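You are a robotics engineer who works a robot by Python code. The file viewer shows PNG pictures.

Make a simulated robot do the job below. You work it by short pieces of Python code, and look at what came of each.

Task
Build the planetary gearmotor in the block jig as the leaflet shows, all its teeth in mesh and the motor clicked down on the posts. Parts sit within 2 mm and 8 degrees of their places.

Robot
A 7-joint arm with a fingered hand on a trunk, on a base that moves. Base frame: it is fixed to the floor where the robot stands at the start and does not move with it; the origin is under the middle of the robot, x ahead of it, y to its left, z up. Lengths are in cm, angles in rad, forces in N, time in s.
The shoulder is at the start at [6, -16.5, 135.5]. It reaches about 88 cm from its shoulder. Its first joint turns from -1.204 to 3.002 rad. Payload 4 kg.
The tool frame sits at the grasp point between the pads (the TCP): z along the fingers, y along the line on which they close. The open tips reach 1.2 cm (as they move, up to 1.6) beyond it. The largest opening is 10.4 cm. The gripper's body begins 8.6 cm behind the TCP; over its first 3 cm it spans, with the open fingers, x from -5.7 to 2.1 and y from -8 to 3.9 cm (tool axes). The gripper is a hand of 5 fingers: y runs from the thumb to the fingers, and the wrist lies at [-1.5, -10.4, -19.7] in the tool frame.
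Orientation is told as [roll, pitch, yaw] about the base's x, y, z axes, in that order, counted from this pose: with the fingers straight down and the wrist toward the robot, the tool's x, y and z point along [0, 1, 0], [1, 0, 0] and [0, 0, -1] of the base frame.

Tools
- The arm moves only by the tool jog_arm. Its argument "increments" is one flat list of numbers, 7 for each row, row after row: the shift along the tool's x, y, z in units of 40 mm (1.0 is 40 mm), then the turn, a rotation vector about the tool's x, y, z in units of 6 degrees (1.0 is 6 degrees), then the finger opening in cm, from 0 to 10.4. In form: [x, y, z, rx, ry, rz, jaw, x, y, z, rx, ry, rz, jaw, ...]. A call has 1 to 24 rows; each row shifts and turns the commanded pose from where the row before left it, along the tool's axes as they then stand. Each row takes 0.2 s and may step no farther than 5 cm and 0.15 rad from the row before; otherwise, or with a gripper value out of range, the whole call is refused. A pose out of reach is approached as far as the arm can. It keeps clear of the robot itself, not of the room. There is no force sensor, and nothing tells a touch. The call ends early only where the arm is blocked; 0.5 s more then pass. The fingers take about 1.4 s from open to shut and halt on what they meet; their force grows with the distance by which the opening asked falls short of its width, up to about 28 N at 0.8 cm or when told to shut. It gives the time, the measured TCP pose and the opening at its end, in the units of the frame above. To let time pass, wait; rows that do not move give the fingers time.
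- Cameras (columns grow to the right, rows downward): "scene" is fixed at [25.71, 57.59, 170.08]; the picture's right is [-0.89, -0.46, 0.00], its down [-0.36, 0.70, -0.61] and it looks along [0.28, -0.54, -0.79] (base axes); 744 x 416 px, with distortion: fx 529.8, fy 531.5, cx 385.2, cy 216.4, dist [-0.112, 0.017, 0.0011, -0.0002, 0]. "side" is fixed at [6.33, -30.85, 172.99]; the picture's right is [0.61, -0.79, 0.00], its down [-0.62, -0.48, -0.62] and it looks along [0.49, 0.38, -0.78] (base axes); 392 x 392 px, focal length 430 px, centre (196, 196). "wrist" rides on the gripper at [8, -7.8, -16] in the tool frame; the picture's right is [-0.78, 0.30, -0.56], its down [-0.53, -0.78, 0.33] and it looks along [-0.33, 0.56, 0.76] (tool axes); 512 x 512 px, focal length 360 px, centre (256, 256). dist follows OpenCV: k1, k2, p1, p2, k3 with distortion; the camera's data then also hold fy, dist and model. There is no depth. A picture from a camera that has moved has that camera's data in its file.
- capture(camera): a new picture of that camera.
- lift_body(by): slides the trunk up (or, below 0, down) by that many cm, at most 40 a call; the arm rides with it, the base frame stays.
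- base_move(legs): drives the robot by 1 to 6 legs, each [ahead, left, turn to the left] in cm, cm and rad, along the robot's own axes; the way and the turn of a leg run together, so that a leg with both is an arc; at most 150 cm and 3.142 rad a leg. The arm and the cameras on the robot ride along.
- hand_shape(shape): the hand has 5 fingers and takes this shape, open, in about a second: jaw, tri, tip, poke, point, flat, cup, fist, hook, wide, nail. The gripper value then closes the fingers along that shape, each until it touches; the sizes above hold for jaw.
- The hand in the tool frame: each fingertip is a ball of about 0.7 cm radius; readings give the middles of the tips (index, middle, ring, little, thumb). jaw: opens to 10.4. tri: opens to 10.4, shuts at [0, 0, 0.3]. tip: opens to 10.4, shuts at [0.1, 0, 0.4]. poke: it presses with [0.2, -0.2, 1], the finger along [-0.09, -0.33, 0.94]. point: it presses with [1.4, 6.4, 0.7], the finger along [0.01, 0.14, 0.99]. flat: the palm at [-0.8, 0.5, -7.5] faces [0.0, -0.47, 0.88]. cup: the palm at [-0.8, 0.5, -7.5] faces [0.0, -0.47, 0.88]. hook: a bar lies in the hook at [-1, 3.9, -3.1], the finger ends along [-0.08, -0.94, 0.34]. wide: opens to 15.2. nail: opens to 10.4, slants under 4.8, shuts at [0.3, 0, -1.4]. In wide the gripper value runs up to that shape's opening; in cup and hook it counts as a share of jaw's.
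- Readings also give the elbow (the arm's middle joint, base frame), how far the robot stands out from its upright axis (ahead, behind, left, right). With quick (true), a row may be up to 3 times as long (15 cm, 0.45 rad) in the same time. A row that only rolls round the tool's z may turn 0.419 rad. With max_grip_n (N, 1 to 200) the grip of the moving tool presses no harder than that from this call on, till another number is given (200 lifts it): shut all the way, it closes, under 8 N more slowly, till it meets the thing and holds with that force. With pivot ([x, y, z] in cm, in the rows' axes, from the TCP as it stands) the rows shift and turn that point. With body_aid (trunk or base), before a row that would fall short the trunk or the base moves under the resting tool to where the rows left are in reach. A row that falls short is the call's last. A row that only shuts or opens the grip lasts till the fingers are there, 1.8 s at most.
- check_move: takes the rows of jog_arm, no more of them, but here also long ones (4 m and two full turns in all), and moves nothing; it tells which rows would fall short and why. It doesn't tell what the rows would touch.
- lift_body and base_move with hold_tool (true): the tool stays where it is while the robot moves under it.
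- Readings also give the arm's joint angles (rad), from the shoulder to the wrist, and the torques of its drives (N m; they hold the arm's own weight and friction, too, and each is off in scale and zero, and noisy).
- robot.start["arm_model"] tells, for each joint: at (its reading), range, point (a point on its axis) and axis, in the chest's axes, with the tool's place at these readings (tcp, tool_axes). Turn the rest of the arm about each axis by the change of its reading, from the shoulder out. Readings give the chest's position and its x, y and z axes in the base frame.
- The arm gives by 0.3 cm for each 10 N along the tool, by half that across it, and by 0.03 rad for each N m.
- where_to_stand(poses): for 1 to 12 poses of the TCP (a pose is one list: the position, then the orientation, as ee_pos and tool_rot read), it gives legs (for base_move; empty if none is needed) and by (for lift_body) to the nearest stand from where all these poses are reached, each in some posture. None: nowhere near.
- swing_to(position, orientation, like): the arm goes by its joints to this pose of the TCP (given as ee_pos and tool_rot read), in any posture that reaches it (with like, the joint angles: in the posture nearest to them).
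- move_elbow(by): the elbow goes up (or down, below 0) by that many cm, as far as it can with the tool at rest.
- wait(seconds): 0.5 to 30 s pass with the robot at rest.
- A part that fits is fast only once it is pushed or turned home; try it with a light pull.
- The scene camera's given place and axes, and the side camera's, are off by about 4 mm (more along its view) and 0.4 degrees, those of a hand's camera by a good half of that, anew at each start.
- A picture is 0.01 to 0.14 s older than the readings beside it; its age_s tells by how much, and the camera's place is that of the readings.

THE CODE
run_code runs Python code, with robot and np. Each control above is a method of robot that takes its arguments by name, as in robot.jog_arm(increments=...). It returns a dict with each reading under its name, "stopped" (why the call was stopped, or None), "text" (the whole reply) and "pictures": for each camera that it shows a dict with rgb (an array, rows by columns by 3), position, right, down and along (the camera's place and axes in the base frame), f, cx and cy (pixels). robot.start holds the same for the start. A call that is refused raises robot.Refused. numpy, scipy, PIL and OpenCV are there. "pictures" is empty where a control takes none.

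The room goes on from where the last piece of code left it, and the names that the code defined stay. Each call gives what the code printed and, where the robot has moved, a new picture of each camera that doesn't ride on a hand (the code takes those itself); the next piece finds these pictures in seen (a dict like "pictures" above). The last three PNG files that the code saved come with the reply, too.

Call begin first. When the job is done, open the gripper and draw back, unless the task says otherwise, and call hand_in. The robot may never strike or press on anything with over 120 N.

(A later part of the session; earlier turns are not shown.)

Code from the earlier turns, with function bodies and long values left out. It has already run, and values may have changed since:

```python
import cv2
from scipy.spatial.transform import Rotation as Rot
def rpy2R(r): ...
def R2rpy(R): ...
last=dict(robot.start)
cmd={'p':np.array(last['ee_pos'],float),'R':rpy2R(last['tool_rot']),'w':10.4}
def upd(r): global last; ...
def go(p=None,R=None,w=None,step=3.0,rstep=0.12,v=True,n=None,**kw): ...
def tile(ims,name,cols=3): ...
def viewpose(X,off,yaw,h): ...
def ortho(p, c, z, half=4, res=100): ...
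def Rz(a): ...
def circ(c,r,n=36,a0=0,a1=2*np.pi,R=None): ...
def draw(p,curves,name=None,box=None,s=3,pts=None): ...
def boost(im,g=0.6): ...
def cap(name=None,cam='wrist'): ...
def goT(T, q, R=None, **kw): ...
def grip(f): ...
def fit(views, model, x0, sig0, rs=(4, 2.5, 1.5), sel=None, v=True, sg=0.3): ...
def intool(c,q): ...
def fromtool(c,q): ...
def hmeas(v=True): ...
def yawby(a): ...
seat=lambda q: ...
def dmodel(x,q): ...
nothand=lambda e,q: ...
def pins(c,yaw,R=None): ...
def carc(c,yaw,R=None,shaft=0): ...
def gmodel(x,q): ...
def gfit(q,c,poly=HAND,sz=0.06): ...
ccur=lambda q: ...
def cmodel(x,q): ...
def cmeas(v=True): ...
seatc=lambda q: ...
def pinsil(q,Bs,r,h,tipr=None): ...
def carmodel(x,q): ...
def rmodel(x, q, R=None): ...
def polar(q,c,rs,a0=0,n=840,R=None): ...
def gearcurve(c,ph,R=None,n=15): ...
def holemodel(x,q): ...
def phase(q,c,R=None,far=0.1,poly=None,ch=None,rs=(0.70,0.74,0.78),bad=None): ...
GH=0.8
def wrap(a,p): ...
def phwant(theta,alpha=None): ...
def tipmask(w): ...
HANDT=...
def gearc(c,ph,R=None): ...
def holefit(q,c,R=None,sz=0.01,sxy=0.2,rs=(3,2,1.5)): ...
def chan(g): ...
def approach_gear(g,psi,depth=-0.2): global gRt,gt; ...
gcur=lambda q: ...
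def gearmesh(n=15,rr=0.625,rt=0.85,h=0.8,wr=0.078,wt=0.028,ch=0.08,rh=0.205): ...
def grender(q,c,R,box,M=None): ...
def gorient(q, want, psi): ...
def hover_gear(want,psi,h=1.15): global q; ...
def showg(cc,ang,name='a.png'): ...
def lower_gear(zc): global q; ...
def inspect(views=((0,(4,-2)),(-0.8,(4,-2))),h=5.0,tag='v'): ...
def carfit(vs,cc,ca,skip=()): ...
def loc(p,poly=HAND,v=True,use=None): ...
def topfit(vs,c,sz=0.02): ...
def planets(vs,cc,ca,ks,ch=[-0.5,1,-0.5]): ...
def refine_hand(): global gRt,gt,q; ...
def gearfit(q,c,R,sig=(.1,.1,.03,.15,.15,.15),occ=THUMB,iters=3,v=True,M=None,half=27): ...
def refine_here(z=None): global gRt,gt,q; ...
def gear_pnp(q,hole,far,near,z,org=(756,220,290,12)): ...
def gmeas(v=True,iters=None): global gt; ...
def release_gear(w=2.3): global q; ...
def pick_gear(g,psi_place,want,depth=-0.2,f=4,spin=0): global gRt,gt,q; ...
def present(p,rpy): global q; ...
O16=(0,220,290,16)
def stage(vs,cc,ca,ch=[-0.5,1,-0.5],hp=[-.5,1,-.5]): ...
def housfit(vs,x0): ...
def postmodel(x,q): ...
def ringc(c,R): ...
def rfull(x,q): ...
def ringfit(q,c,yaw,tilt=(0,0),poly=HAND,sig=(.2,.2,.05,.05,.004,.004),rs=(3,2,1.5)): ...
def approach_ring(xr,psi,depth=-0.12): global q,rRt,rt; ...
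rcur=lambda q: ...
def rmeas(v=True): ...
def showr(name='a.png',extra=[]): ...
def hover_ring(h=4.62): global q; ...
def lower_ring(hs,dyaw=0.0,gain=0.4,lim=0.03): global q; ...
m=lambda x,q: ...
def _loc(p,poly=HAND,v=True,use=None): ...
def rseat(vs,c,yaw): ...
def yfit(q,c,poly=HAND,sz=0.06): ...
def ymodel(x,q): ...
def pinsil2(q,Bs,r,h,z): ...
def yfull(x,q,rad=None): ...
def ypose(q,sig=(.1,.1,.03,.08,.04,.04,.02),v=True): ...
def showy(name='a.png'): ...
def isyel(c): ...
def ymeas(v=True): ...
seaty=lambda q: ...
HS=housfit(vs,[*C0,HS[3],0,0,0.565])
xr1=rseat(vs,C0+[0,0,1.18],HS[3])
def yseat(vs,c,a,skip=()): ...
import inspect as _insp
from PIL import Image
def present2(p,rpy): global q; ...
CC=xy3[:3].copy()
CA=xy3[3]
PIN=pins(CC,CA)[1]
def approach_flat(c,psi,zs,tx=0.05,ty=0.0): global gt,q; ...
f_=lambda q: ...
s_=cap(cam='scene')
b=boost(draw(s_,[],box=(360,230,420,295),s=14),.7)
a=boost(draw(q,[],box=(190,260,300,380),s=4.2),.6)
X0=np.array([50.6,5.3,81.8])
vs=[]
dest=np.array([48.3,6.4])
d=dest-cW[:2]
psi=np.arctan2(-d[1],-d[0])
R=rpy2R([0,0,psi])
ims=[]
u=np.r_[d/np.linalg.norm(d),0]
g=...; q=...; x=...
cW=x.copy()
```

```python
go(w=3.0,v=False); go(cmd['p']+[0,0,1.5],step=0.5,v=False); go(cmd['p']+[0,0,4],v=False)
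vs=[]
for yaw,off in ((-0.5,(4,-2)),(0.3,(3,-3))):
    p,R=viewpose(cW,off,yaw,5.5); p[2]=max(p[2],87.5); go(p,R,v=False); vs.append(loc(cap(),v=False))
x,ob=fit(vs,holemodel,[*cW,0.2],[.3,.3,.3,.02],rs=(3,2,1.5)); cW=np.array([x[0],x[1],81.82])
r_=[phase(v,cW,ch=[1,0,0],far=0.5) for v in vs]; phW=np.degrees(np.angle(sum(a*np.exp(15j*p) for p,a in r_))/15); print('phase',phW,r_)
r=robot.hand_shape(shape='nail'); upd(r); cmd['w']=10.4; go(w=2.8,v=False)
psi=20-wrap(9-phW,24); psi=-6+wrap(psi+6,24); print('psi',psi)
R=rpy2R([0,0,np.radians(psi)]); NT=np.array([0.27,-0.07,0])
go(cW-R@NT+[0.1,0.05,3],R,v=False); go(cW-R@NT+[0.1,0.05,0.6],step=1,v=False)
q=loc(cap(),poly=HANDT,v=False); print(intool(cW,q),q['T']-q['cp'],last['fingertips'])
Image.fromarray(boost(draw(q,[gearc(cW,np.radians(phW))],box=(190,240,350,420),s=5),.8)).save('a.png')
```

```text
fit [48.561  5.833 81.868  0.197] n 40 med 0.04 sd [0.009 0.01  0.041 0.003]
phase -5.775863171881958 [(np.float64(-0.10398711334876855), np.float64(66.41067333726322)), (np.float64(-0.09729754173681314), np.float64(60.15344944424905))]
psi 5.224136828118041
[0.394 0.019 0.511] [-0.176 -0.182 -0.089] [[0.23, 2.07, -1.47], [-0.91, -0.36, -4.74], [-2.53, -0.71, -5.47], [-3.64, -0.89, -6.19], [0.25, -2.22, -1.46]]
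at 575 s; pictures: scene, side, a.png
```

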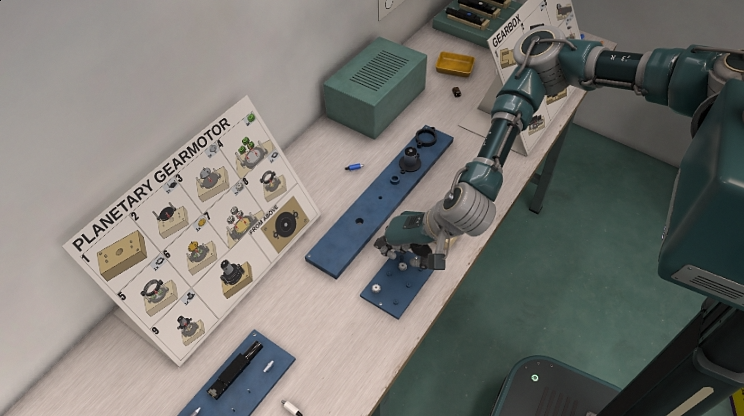

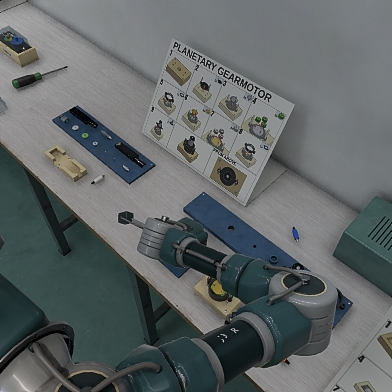

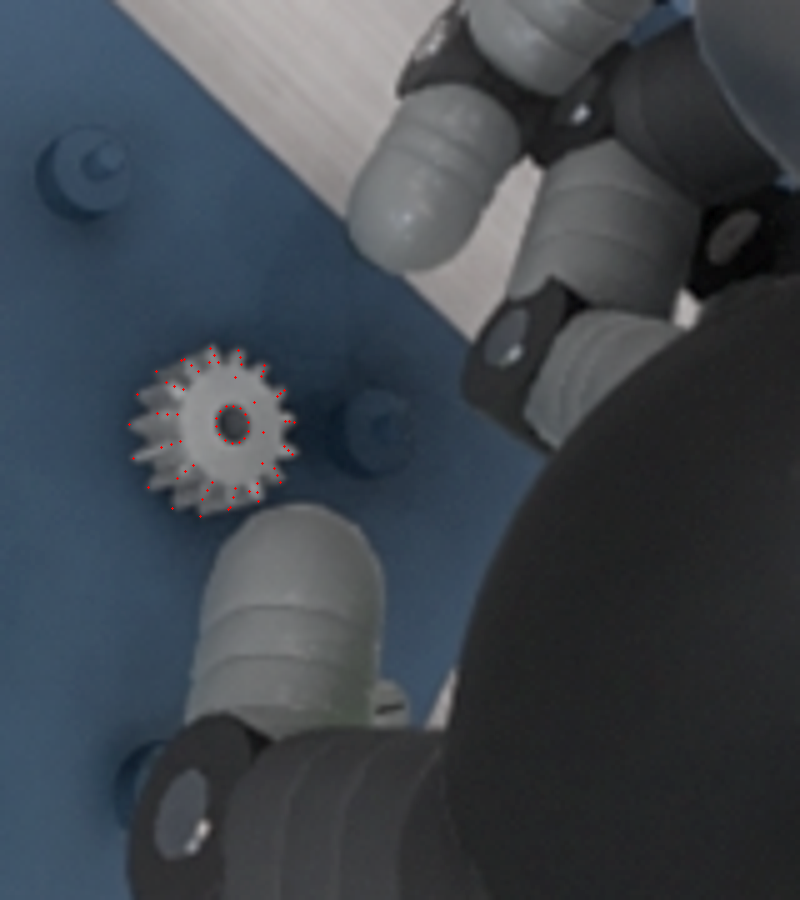

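```python
R=rpy2R([0,0,np.radians(-8)]); goT(cW-R@[NT[0],NT[1],0.3],q,R,v=False)
for k in range(12):
    q=loc(cap(),poly=HANDT,v=False); x,n=holefit(q,cW); g=intool(x,q); d=q['T']-q['cp']; print('g',g,n,'T',q['T'],'T-cmd',d)
    if d[2]>0.0 and g[2]<-1.0: break
    if g[2]<-1.9: break
    e=q['R']@[0.6*(g[0]-NT[0]),0.6*(g[1]-NT[1]),0]; go(cmd['p']+e+[0,0,-0.5 if g[2]>-0.7 else -0.12],step=0.25,v=False)
print(last['fingertips'])
Image.fromarray(boost(draw(q,[gearc(cW,np.radians(phW))],box=(190,240,350,420),s=5),.8)).save('a.png')
```

```text
g [ 0.107 -0.063  0.29 ] 20 T [48.612  5.705 82.111] T-cmd [-0.156 -0.032 -0.098]
g [ 0.246 -0.06  -0.278] 20 T [48.589  5.573 81.542] T-cmd [-0.169 -0.067 -0.166]
g [ 0.233  0.061 -0.742] 20 T [48.474  5.604 81.078] T-cmd [-0.289 -0.021 -0.131]
g [ 0.222 -0.009 -0.803] 20 T [48.545  5.601 81.017] T-cmd [-0.293  0.009 -0.072]
g [ 0.275 -0.116 -0.968] 20 T [48.64   5.539 80.852] T-cmd [-0.23  -0.019 -0.117]
g [ 0.337 -0.033 -1.032] 20 T [48.552  5.486 80.788] T-cmd [-0.291 -0.079 -0.061]
g [ 0.334 -0.07  -1.173] 20 T [48.592  5.487 80.647] T-cmd [-0.279 -0.115 -0.082]
g [ 0.228 -0.062 -1.308] 20 T [48.596  5.593 80.512] T-cmd [-0.28  -0.047 -0.097]
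g [ 0.255 -0.072 -1.481] 20 T [48.605  5.563 80.339] T-cmd [-0.272 -0.051 -0.15 ]
g [ 0.259 -0.121 -1.628] 20 T [48.653  5.552 80.192] T-cmd [-0.221 -0.054 -0.177]
g [ 0.195 -0.101 -1.724] 20 T [48.646  5.623 80.096] T-cmd [-0.198  0.02  -0.153]
g [ 0.202 -0.085 -1.74 ] 20 T [48.628  5.613 80.08 ] T-cmd [-0.191  0.052 -0.049]
[[0.23, 2.07, -1.47], [-0.91, -0.36, -4.74], [-2.53, -0.71, -5.47], [-3.64, -0.89, -6.19], [0.25, -2.22, -1.46]]
at 584 s; pictures: scene, side, a.png
```

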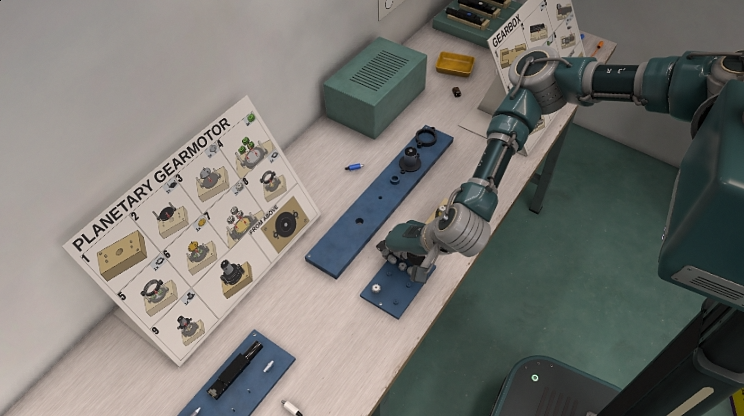

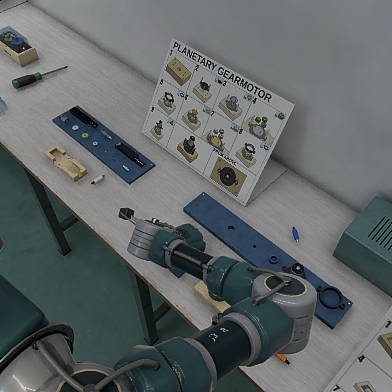

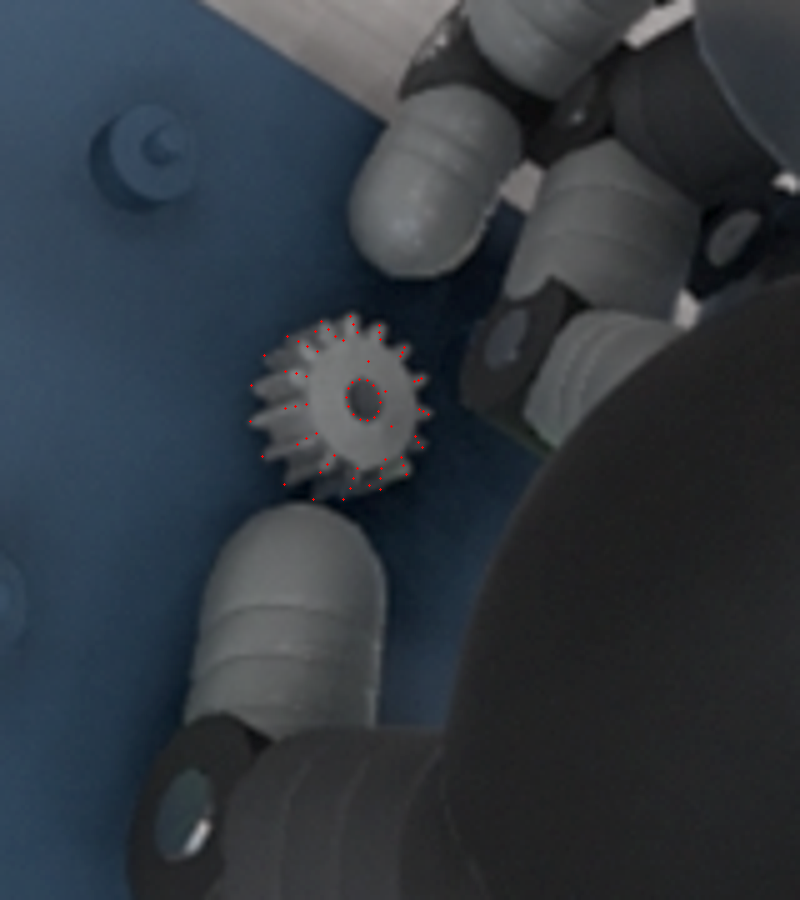

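```python
go(cmd['p']+[0,0,0.06]+q['R']@[-0.07,0,0],v=False)
for it in range(5):
    q=loc(cap(),poly=HANDT,v=False); x,n=holefit(q,cW); g=intool(x,q); print('g',g,'T',q['T'],'T-cmd',q['T']-q['cp'])
    if abs(g[0]-0.29)<0.035: break
    go(cmd['p']+0.6*q['R']@[g[0]-0.29,0,0],v=False)
gt=g; gRt=q['R'].T@Rz(np.radians(phW))
f_=lambda q:boost(draw(q,[gearc(fromtool(gt,q),0,q['R']@gRt)],box=(220,270,310,370),s=6),.8)
ims=[f_(q)]
grip(4); upd(robot.wait(seconds=0.7)); q=loc(cap(),poly=HANDT,v=False); ims.append(f_(q)); print(last['width'],last['fingertips'],q['T']-q['cp'])
tile(ims,'a.png',2)
```

```text
g [ 0.238 -0.111 -1.712] T [48.651  5.578 80.108] T-cmd [-0.143  0.124  0.04 ]
g [ 0.287 -0.049 -1.686] T [48.585  5.534 80.133] T-cmd [-0.205  0.111  0.065]
grip 4 w 1.4 [[0.28, 1.27, -1.3], [-0.91, -0.36, -4.74], [-2.53, -0.71, -5.47], [-3.64, -0.89, -6.19], [0.16, -1.53, -1.49]] None
1.26 [[0.31, 1.21, -1.36], [-0.88, -0.31, -5.3], [-2.51, -0.72, -5.98], [-3.55, -0.73, -6.65], [0.27, -1.43, -1.47]] [-0.224  0.024 -0.018]
at 587 s; pictures: scene, side, a.png
```

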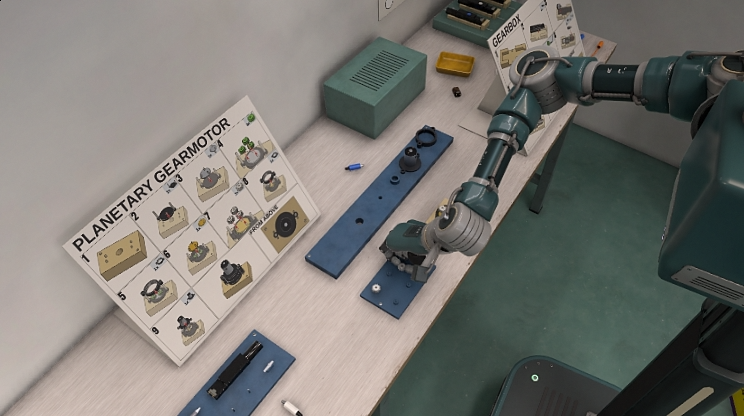

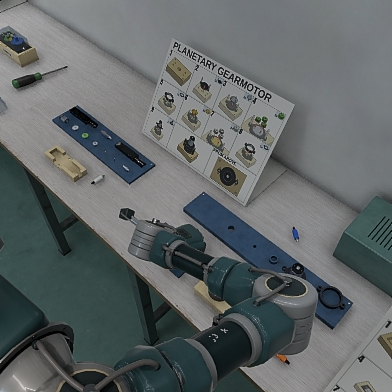

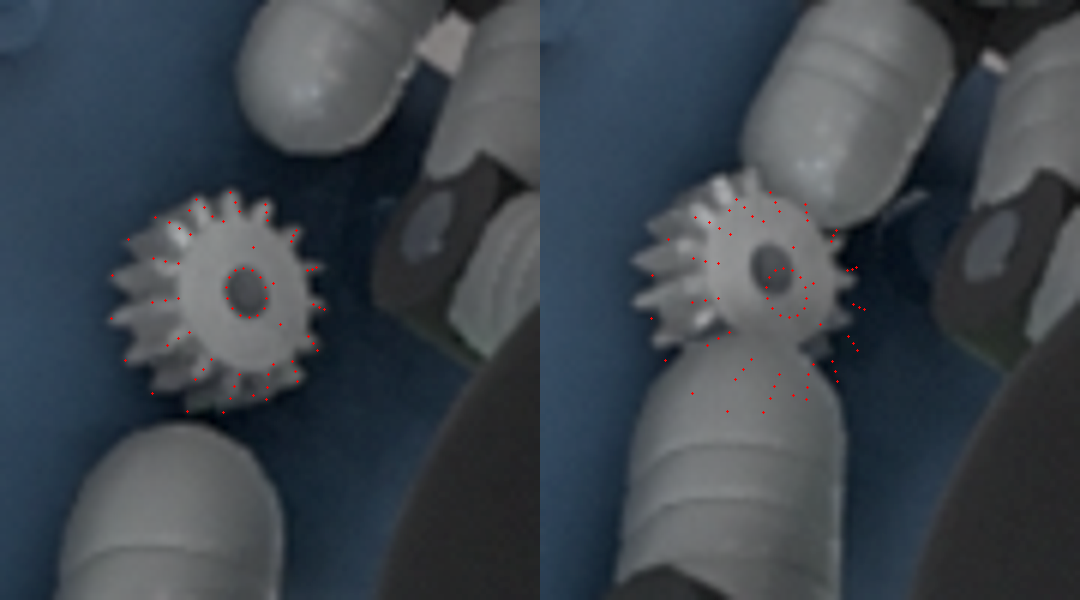

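```python
def gq():
    global q
    q=loc(cap(),poly=HANDT,v=False); c=fromtool(gt,q); x,n=holefit(q,c,rs=(4,2.5,1.5)); print('hole',intool(x,q),n,last['width'],last['fingertips'][0],last['fingertips'][4],q['T']-q['cp']); return intool(x,q)
gt=np.array([0.5,0.03,-1.69]); gt=gq(); ims=[f_(q)]
upd(robot.wait(seconds=1)); gt=gq(); ims.append(f_(q))
tile(ims,'a.png',2)
```

```text
hole [ 0.486  0.056 -1.69 ] 20 1.26 [0.31, 1.21, -1.36] [0.27, -1.43, -1.47] [-0.224  0.024 -0.018]
hole [ 0.494  0.04  -1.69 ] 20 1.22 [0.31, 1.21, -1.36] [0.27, -1.43, -1.47] [-0.217  0.025  0.002]
at 588 s; pictures: scene, side, a.png
```

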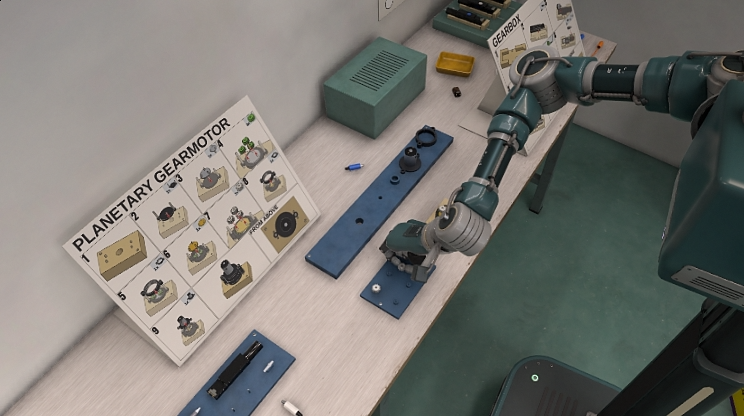

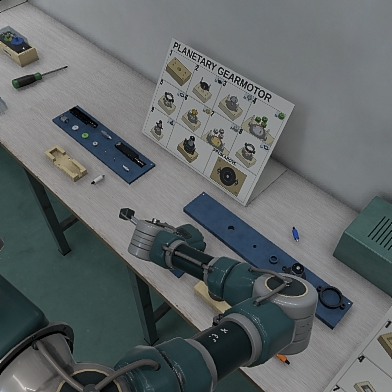

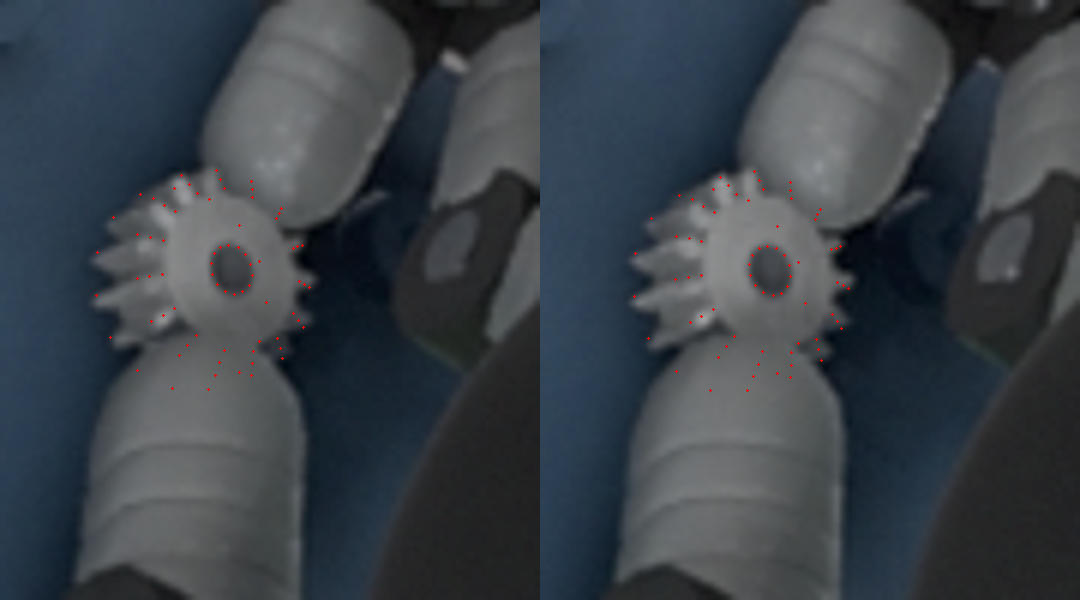

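```python
go(cmd['p']+[0,0,0.55],step=0.3,v=False); upd(robot.wait(seconds=0.5)); gt=gq(); ims=[f_(q)]
upd(robot.wait(seconds=1.5)); gt=gq(); ims.append(f_(q))
tile(ims,'a.png',2)
```

```text
hole [ 0.565 -0.068 -1.69 ] 20 1.13 [0.23, 1.19, -1.44] [0.15, -1.48, -1.5] [-0.152  0.048 -0.166]
hole [ 0.565 -0.068 -1.69 ] 20 1.13 [0.23, 1.19, -1.44] [0.15, -1.48, -1.5] [-0.156  0.054 -0.174]
at 591 s; pictures: scene, side, a.png
```

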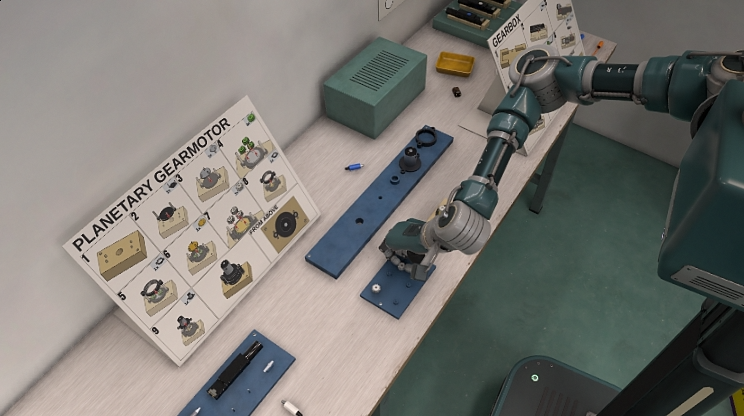

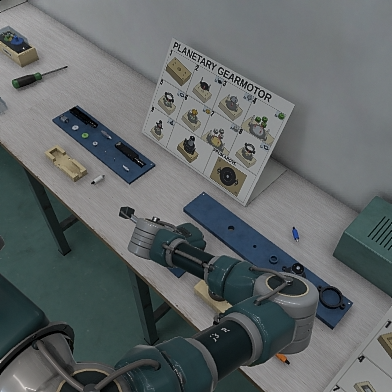

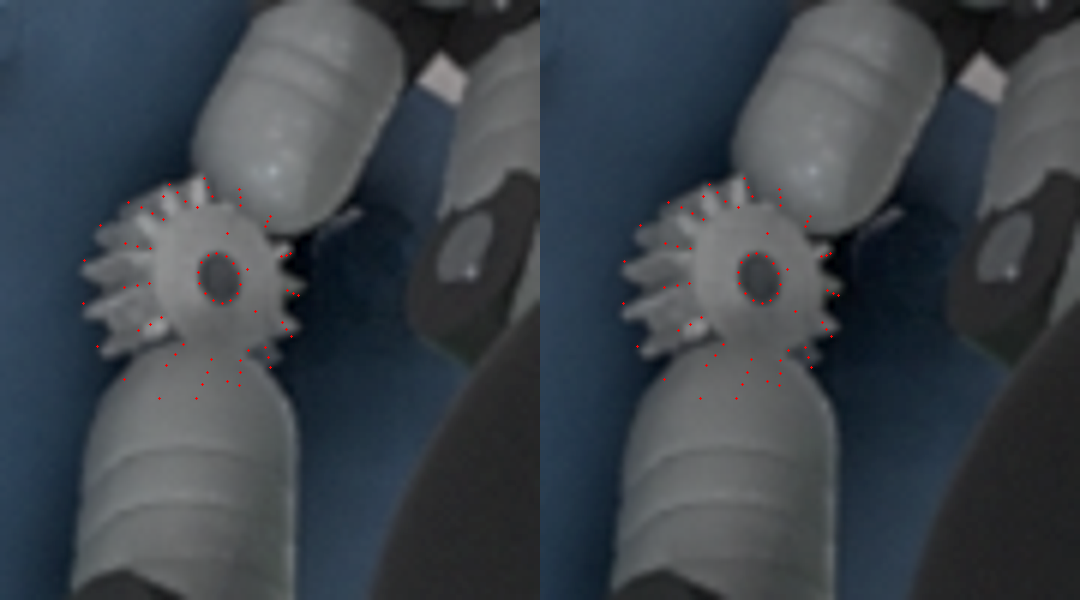

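```python
cam=intool(q['position'],q); gt=cam+(gt-cam)*(-1.53-cam[2])/(gt[2]-cam[2]); print(gt)
go(cmd['p']+[0,0,1.2],step=0.4,v=False); gt=gq()
present2([46.8,7.6,83.0],R2rpy(cmd['R'])); gt=gq()
```

```text
[ 0.481  0.015 -1.53 ]
hole [ 0.482  0.014 -1.53 ] 20 1.13 [0.23, 1.19, -1.44] [0.15, -1.48, -1.5] [-0.293 -0.074 -0.133]
1.13 [[0.23, 1.19, -1.44], [-0.9, -0.29, -5.49], [-2.47, -0.6, -6.33], [-3.68, -0.6, -6.78], [0.15, -1.48, -1.5]] [ 0.482  0.014 -1.53 ]
hole [ 0.484  0.013 -1.53 ] 20 1.13 [0.23, 1.19, -1.44] [0.15, -1.48, -1.5] [-0.259  0.034 -0.116]
at 593 s; pictures: scene, side, b.png
```

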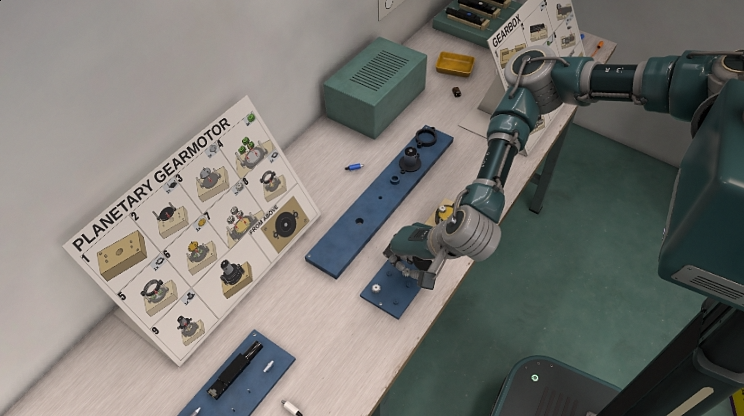

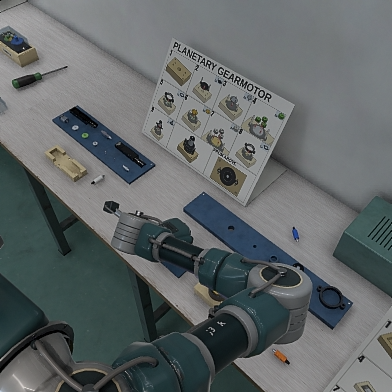

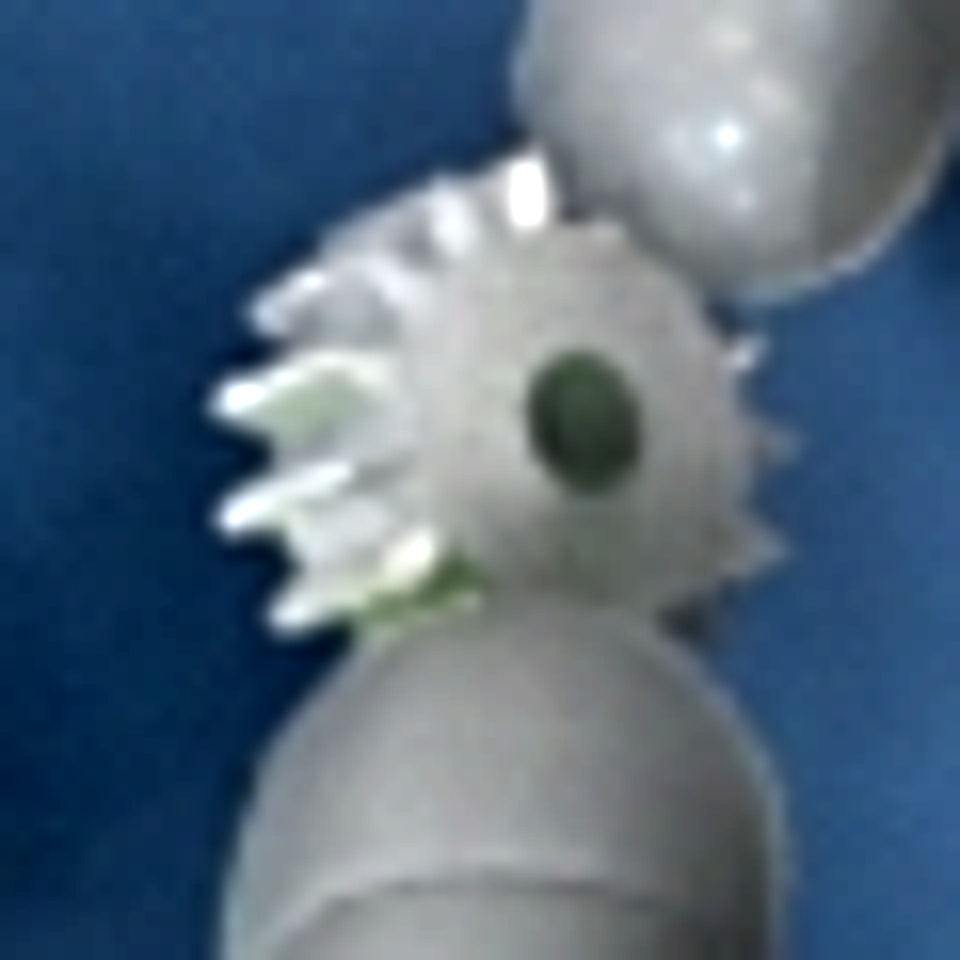

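```python
src=_insp.getsource(gear_pnp).replace("least_squares(f,[0,0,0,0","least_squares(f,[gt[0],gt[1],0,0"); exec(src)
t_,R_=gear_pnp(q,(584,422),[(764,340),(808,445),(794,552),(527,150)],[(206,405),(212,520),(268,625),(246,315)],gt[2],O16)
gt=t_; gRt=q['R'].T@R_
Image.fromarray(boost(draw(q,[gearc(fromtool(gt,q),0,R_)],box=(220,290,280,350),s=12),.8)).save('b.png')
for w_ in (9,13): print(np.degrees(R2rpy(gorient(q,w_,20))))
```

```text
pnp [ 0.497  0.012 -0.02   0.061  0.387  0.88 ] axis [0.061 0.02 ] phase -1.8 cost 8.628208700293156
[ 1.689 -3.468 26.663]
[ 1.689 -3.468 30.663]
at 593 s; pictures: b.png
```

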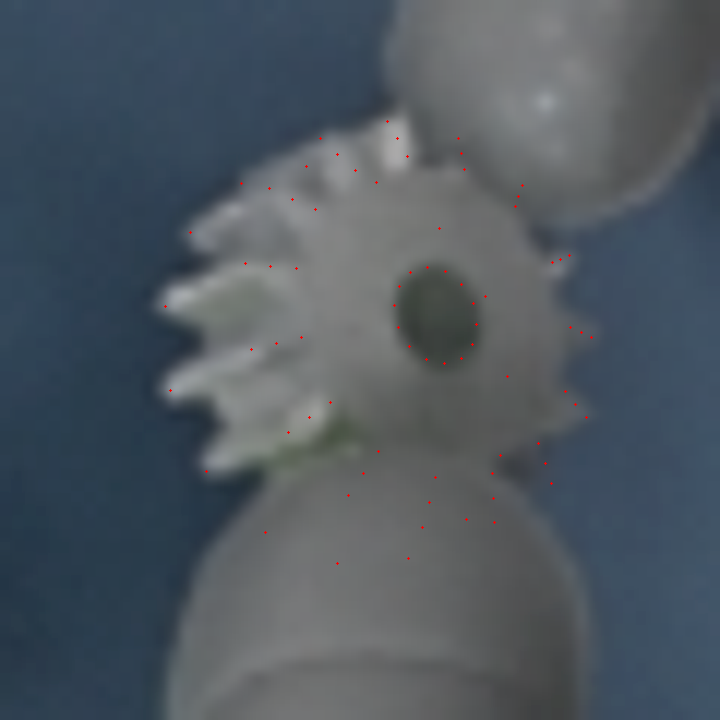

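```python
want=11.0; hover_gear(want,27); showg(CC,CA)
```

```text
rpy deg [ 1.689 -3.468 28.663]
bot-pin [-0.093  0.061  2.362] axis [-0.001  0.002] ph 10.8 gt [ 0.517 -0.021 -1.532] 20 T-cmd [-0.156  0.027 -0.187] w 1.12
rpy deg [ 1.689 -3.468 28.663]
bot-pin [-0.197 -0.099  1.228] axis [0.    0.001] ph 11.3 gt [ 0.519 -0.024 -1.532] 20 T-cmd [-0.347 -0.072 -0.109] w 1.12
bot-pin [-0.026  0.033  1.131] axis [0.001 0.001] ph 11.3 gt [ 0.521 -0.023 -1.532] 20 T-cmd [-0.324 -0.016 -0.148] w 1.12
at 600 s; pictures: scene, side, a.png
```

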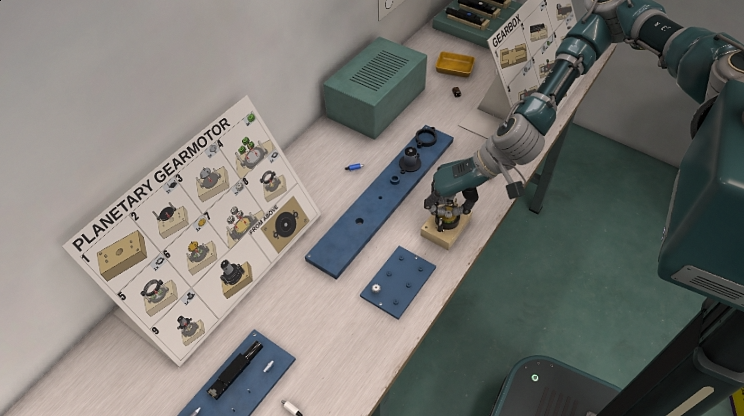

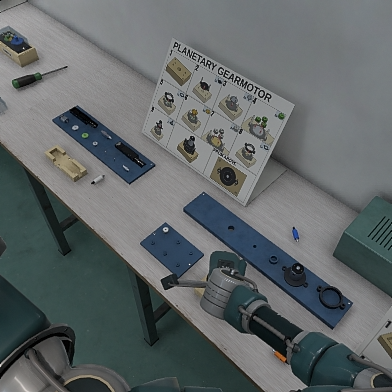

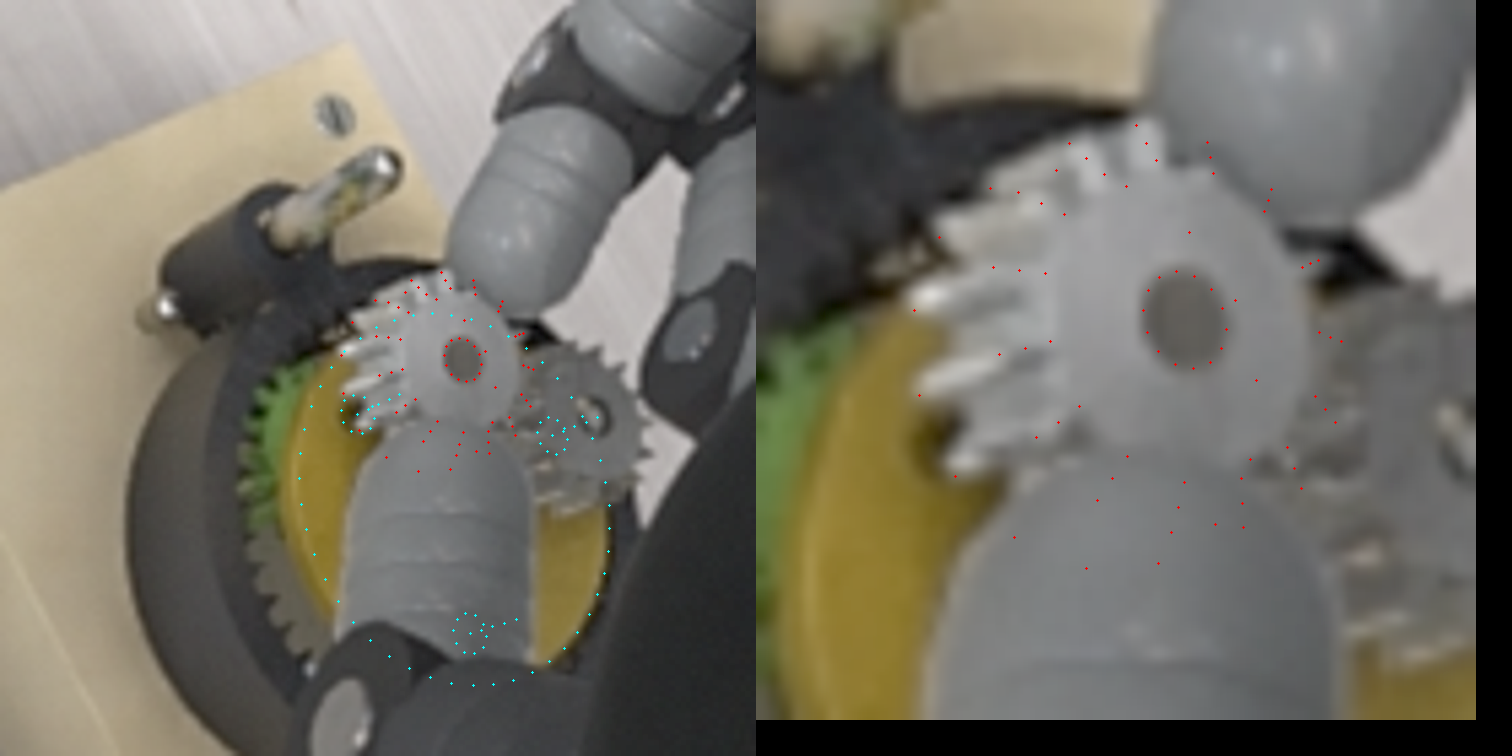

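```python
ims=[]
def lower_nail(hend=0.12):
    global q
    for k in range(12):
        e=PIN-q['bot']; h=-e[2]
        if h<hend+0.06: return True
        e[:2]*=0.5 if h>0.7 else 0.3; e[2]=max(hend-h,-0.15)
        g0=gt.copy(); go(cmd['p']+e,v=False); q=gmeas(); ims.append(cv2.resize(q['im'],(360,360),interpolation=cv2.INTER_AREA))
        if (q['T']-q['cp'])[2]>0.0 or np.linalg.norm(gt-g0)>0.08: print('resistance'); return False
print(lower_nail()); tile(ims,'b.png',4); showg(CC,CA)
```

```text
bot-pin [0.024 0.028 0.975] axis [0.001 0.001] ph 11.3 gt [ 0.522 -0.024 -1.532] 20 T-cmd [-0.286 -0.005 -0.153] w 1.12
bot-pin [0.08  0.028 0.826] axis [0.001 0.001] ph 11.3 gt [ 0.522 -0.025 -1.532] 20 T-cmd [-0.217  0.009 -0.153] w 1.12
bot-pin [ 0.004 -0.068  0.696] axis [0.    0.001] ph 11.3 gt [ 0.522 -0.024 -1.532] 20 T-cmd [-0.254 -0.073 -0.133] w 1.12
bot-pin [-0.149 -0.05   0.5  ] axis [0.001 0.001] ph 11.3 gt [ 0.557 -0.128 -1.537] 20 T-cmd [-0.298 -0.057 -0.179] w 1.14
resistance
False
at 602 s; pictures: scene, side, b.png, a.png
```

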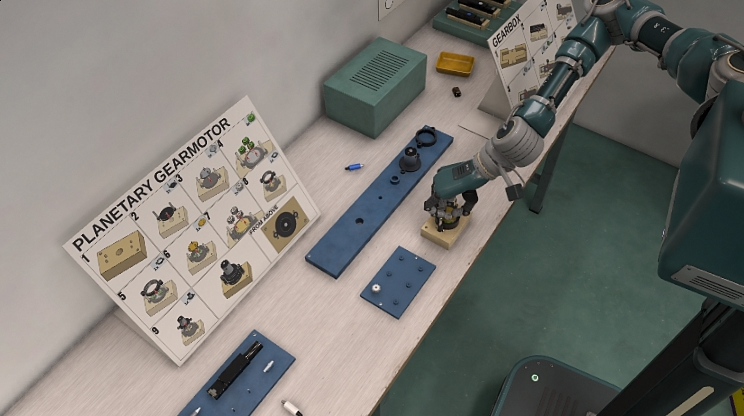

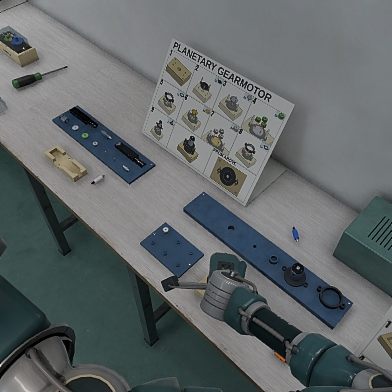

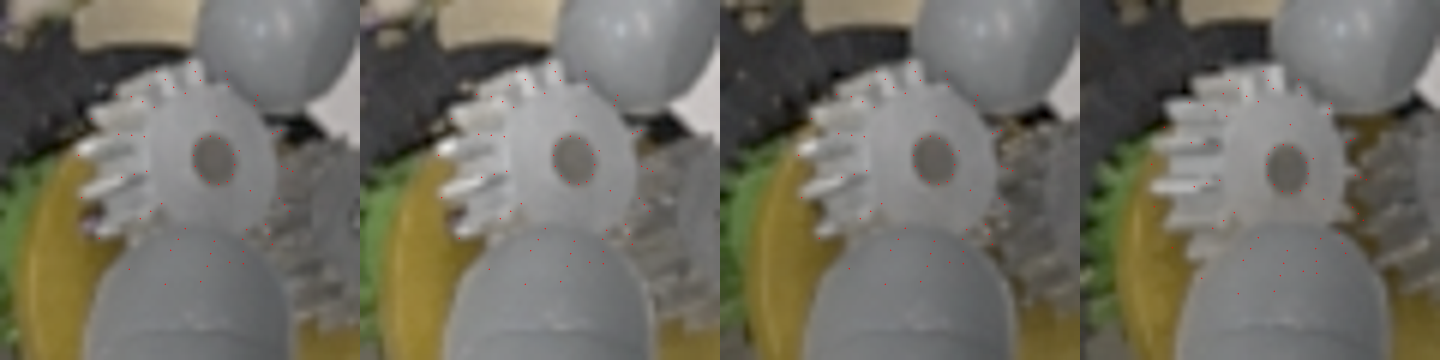

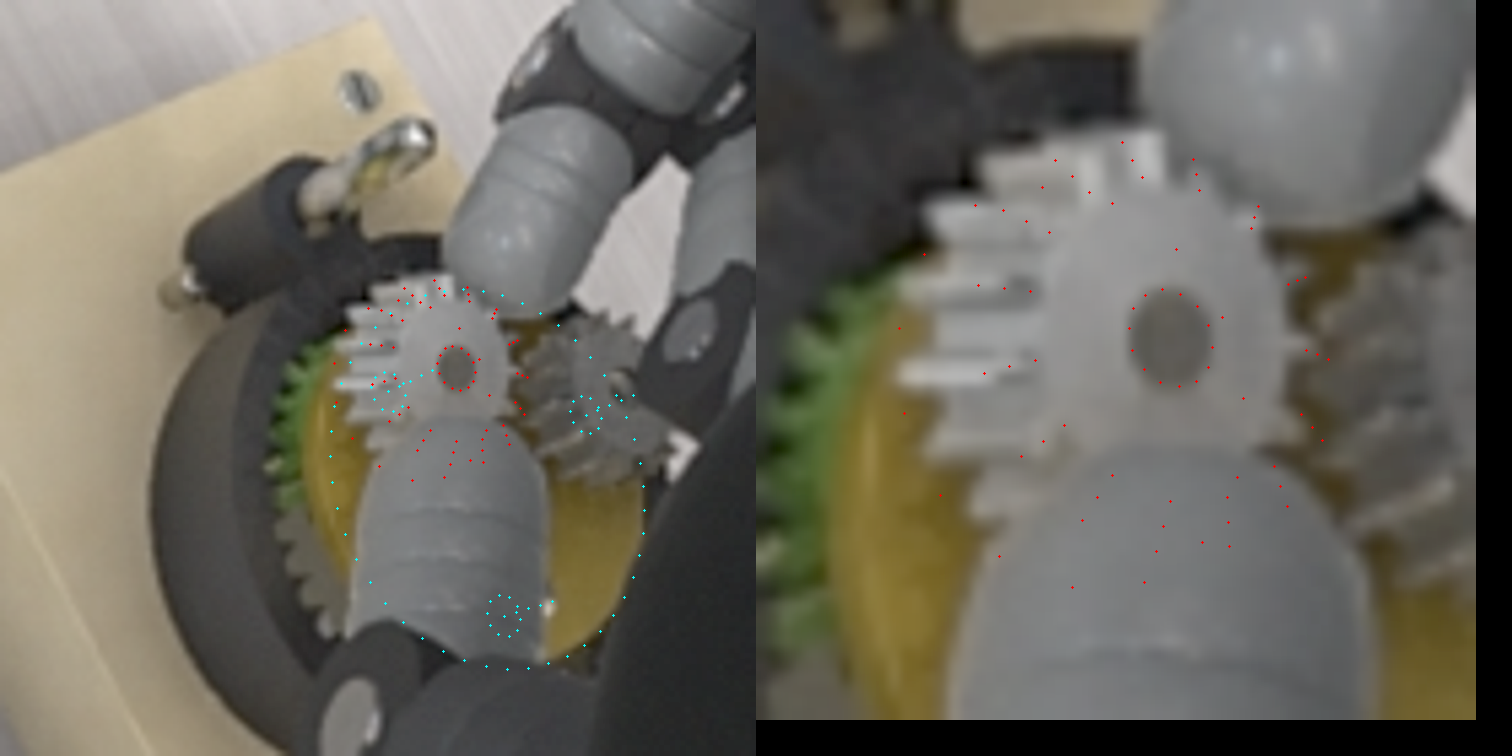

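```python
for z in (-1.45,-1.55,-1.7):
    t_,R_=gear_pnp(q,(1170,338),[(1305,335),(1297,440),(1160,130)],[(895,372),(897,285),(922,208),(922,445),(970,510),(978,160)],z)
    c=fromtool(t_,q); b=c-GH*R_[:,2]; print('bot-pin',b-PIN,'in tool dirs',q['R'].T@(b-PIN),'axis tool',q['R'].T@R_[:,2])
Image.fromarray(boost(draw(q,[gearc(c,0,R_)],box=(220,290,280,350),s=12),.8)).save('b.png')
print(last['fingertips'],last['width'])
```

```text
pnp [ 0.522 -0.085  0.291 -0.036  0.244  0.845] axis [-0.035 -0.287] phase -10.0 cost 18.072684303395057
bot-pin [-0.063  0.175  0.449] in tool dirs [ 0.196  0.056 -0.441] axis tool [-0.206 -0.113 -0.972]
pnp [ 0.572 -0.135  0.291 -0.036  0.244  0.838] axis [-0.036 -0.287] phase -10.0 cost 17.556501906943087
bot-pin [-0.134  0.188  0.547] in tool dirs [ 0.246  0.006 -0.541] axis tool [-0.206 -0.113 -0.972]
pnp [ 0.647 -0.21   0.29  -0.037  0.243  0.829] axis [-0.036 -0.286] phase -10.1 cost 16.96656002711574
bot-pin [-0.241  0.209  0.694] in tool dirs [ 0.32  -0.068 -0.691] axis tool [-0.205 -0.113 -0.972]
[[0.23, 1.19, -1.44], [-0.9, -0.29, -5.49], [-2.47, -0.6, -6.33], [-3.68, -0.6, -6.78], [0.2, -1.49, -1.51]] 1.14
at 602 s; pictures: b.png
```

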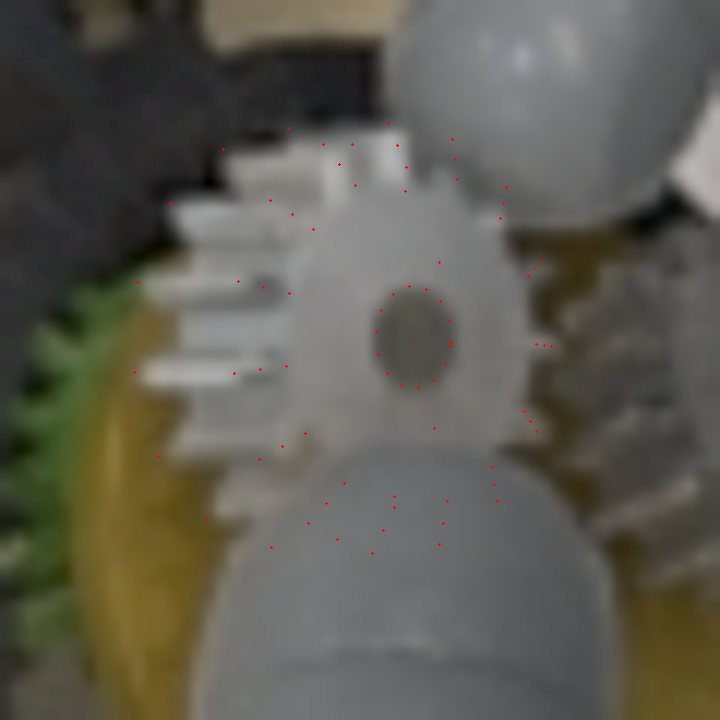

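```python
ims=[]
def snap(box=(215,285,295,355),s=6):
    global q
    q=loc(cap(),poly=HANDT,v=False); ims.append(boost(draw(q,[],box=box,s=s),.7)); print('T',q['T'],'T-cmd',q['T']-q['cp'],last['width'])
snap()
for k in range(2):
    go(cmd['p']+[0.02,0.09,0],v=False); snap()
tile(ims,'a.png',3)
```

```text
T [44.882 -7.152 84.74 ] T-cmd [-0.294 -0.052 -0.165] 1.14
T [44.896 -7.075 84.696] T-cmd [-0.3   -0.065 -0.209] 1.14
T [44.911 -7.074 84.695] T-cmd [-0.305 -0.155 -0.21 ] 1.14
at 603 s; pictures: scene, side, a.png
```

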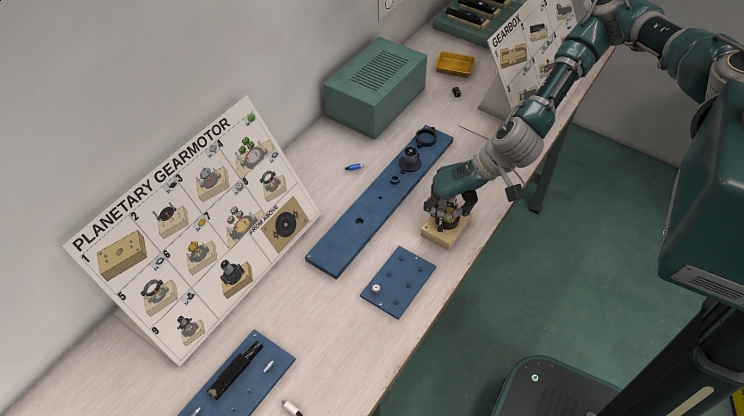

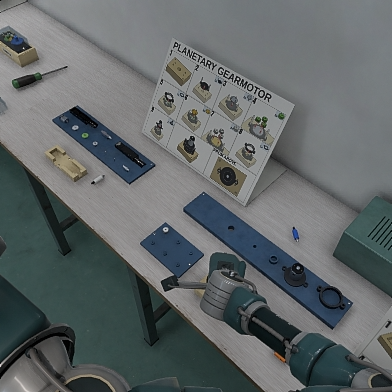

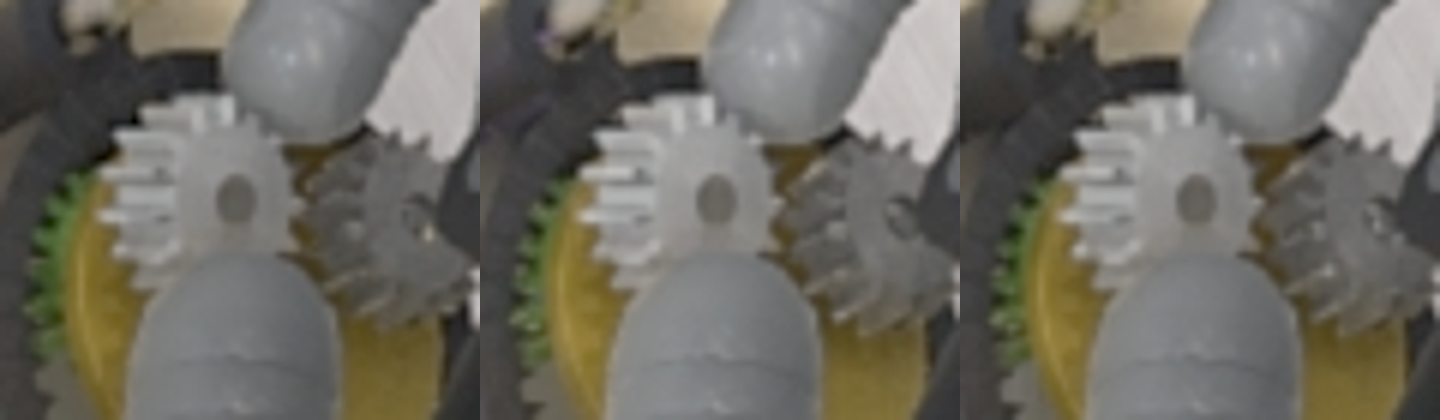

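```python
Image.fromarray(boost(draw(q,[carc(CC,CA),ringc(xr1[:3],Rz(HS[3])),gearc(pins(CC,CA)[0]+[0,0,GH],np.radians(13))],box=(180,260,320,400),s=8),.7)).save('a.png')
```

```text
at 603 s; pictures: a.png
```

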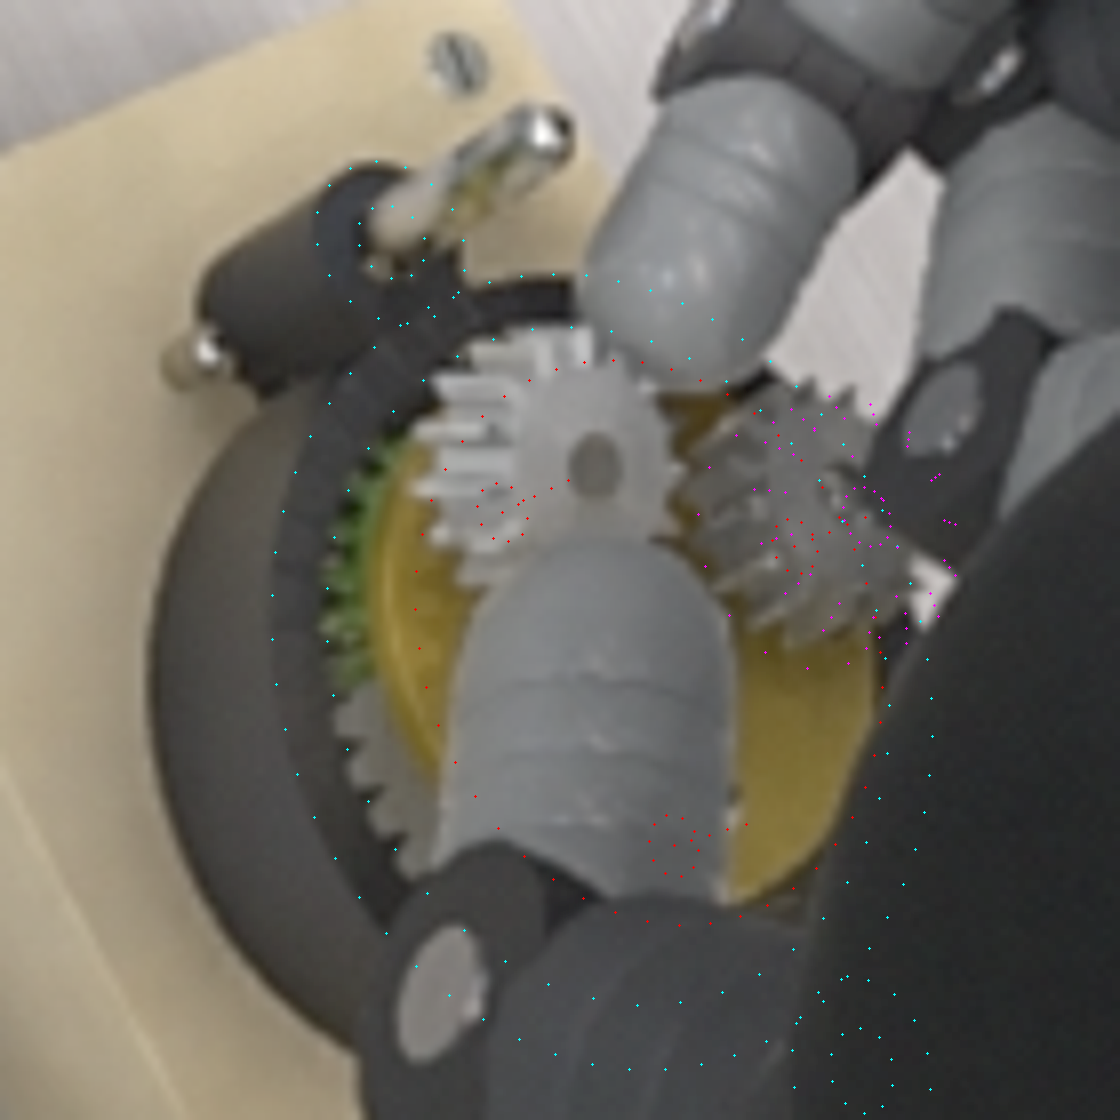

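```python
gt=np.array([0.562,-0.125,-1.53]); gRt=q['R'].T@R_
x,n=holefit(q,fromtool(gt,q),q['R']@gRt,sz=0.002,sxy=0.1,rs=(2,1.5)); gt=intool(x,q); print(gt)
ims=[]
def state():
    Rg_=q['R']@gRt; c=fromtool(gt,q); m=c-0.62*Rg_[:,2]; return Rg_,m
for k in range(3):
    Rg_,m=state(); ax=np.cross(Rg_[:,2],[0,0,1.]); fr=1/(3-k)
    dR=Rot.from_rotvec(ax/np.linalg.norm(ax)*np.arcsin(np.linalg.norm(ax))*fr*(0.9 if k==2 else 1)).as_matrix()
    mt=m+(PIN+[0,0,0.75]-m)*fr; Tn=mt+dR@(q['T']-m); print('mouth',m-PIN,'axis',Rg_[:2,2])
    goT(Tn,q,dR@q['R'],rstep=0.02,step=0.1,v=False); q=gmeas()
    ims.append(boost(draw(q,[carc(CC,CA),gearc(q['gc'],0,q['gR'])],box=(205,275,315,375),s=5),.7))
tile(ims,'a.png',3)
```

```text
[ 0.558 -0.142 -1.531]
mouth [-0.106  0.203  0.669] axis [-0.036 -0.286]
bot-pin [-0.101  0.332  0.548] axis [-0.024 -0.192] ph -10.0 gt [ 0.613 -0.168 -1.534] 20 T-cmd [-0.29  -0.028 -0.181] w 1.14
mouth [-0.105  0.298  0.725] axis [-0.024 -0.192]
bot-pin [0.038 0.036 0.607] axis [-0.013 -0.1  ] ph -10.1 gt [ 0.623 -0.17  -1.535] 20 T-cmd [-0.196 -0.165 -0.134] w 1.14
mouth [0.035 0.018 0.786] axis [-0.013 -0.1  ]
bot-pin [-0.046 -0.047  0.577] axis [ 0.    -0.014] ph -10.1 gt [ 0.628 -0.173 -1.536] 20 T-cmd [-0.238 -0.215 -0.132] w 1.14
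at 607 s; pictures: scene, side, a.png
```

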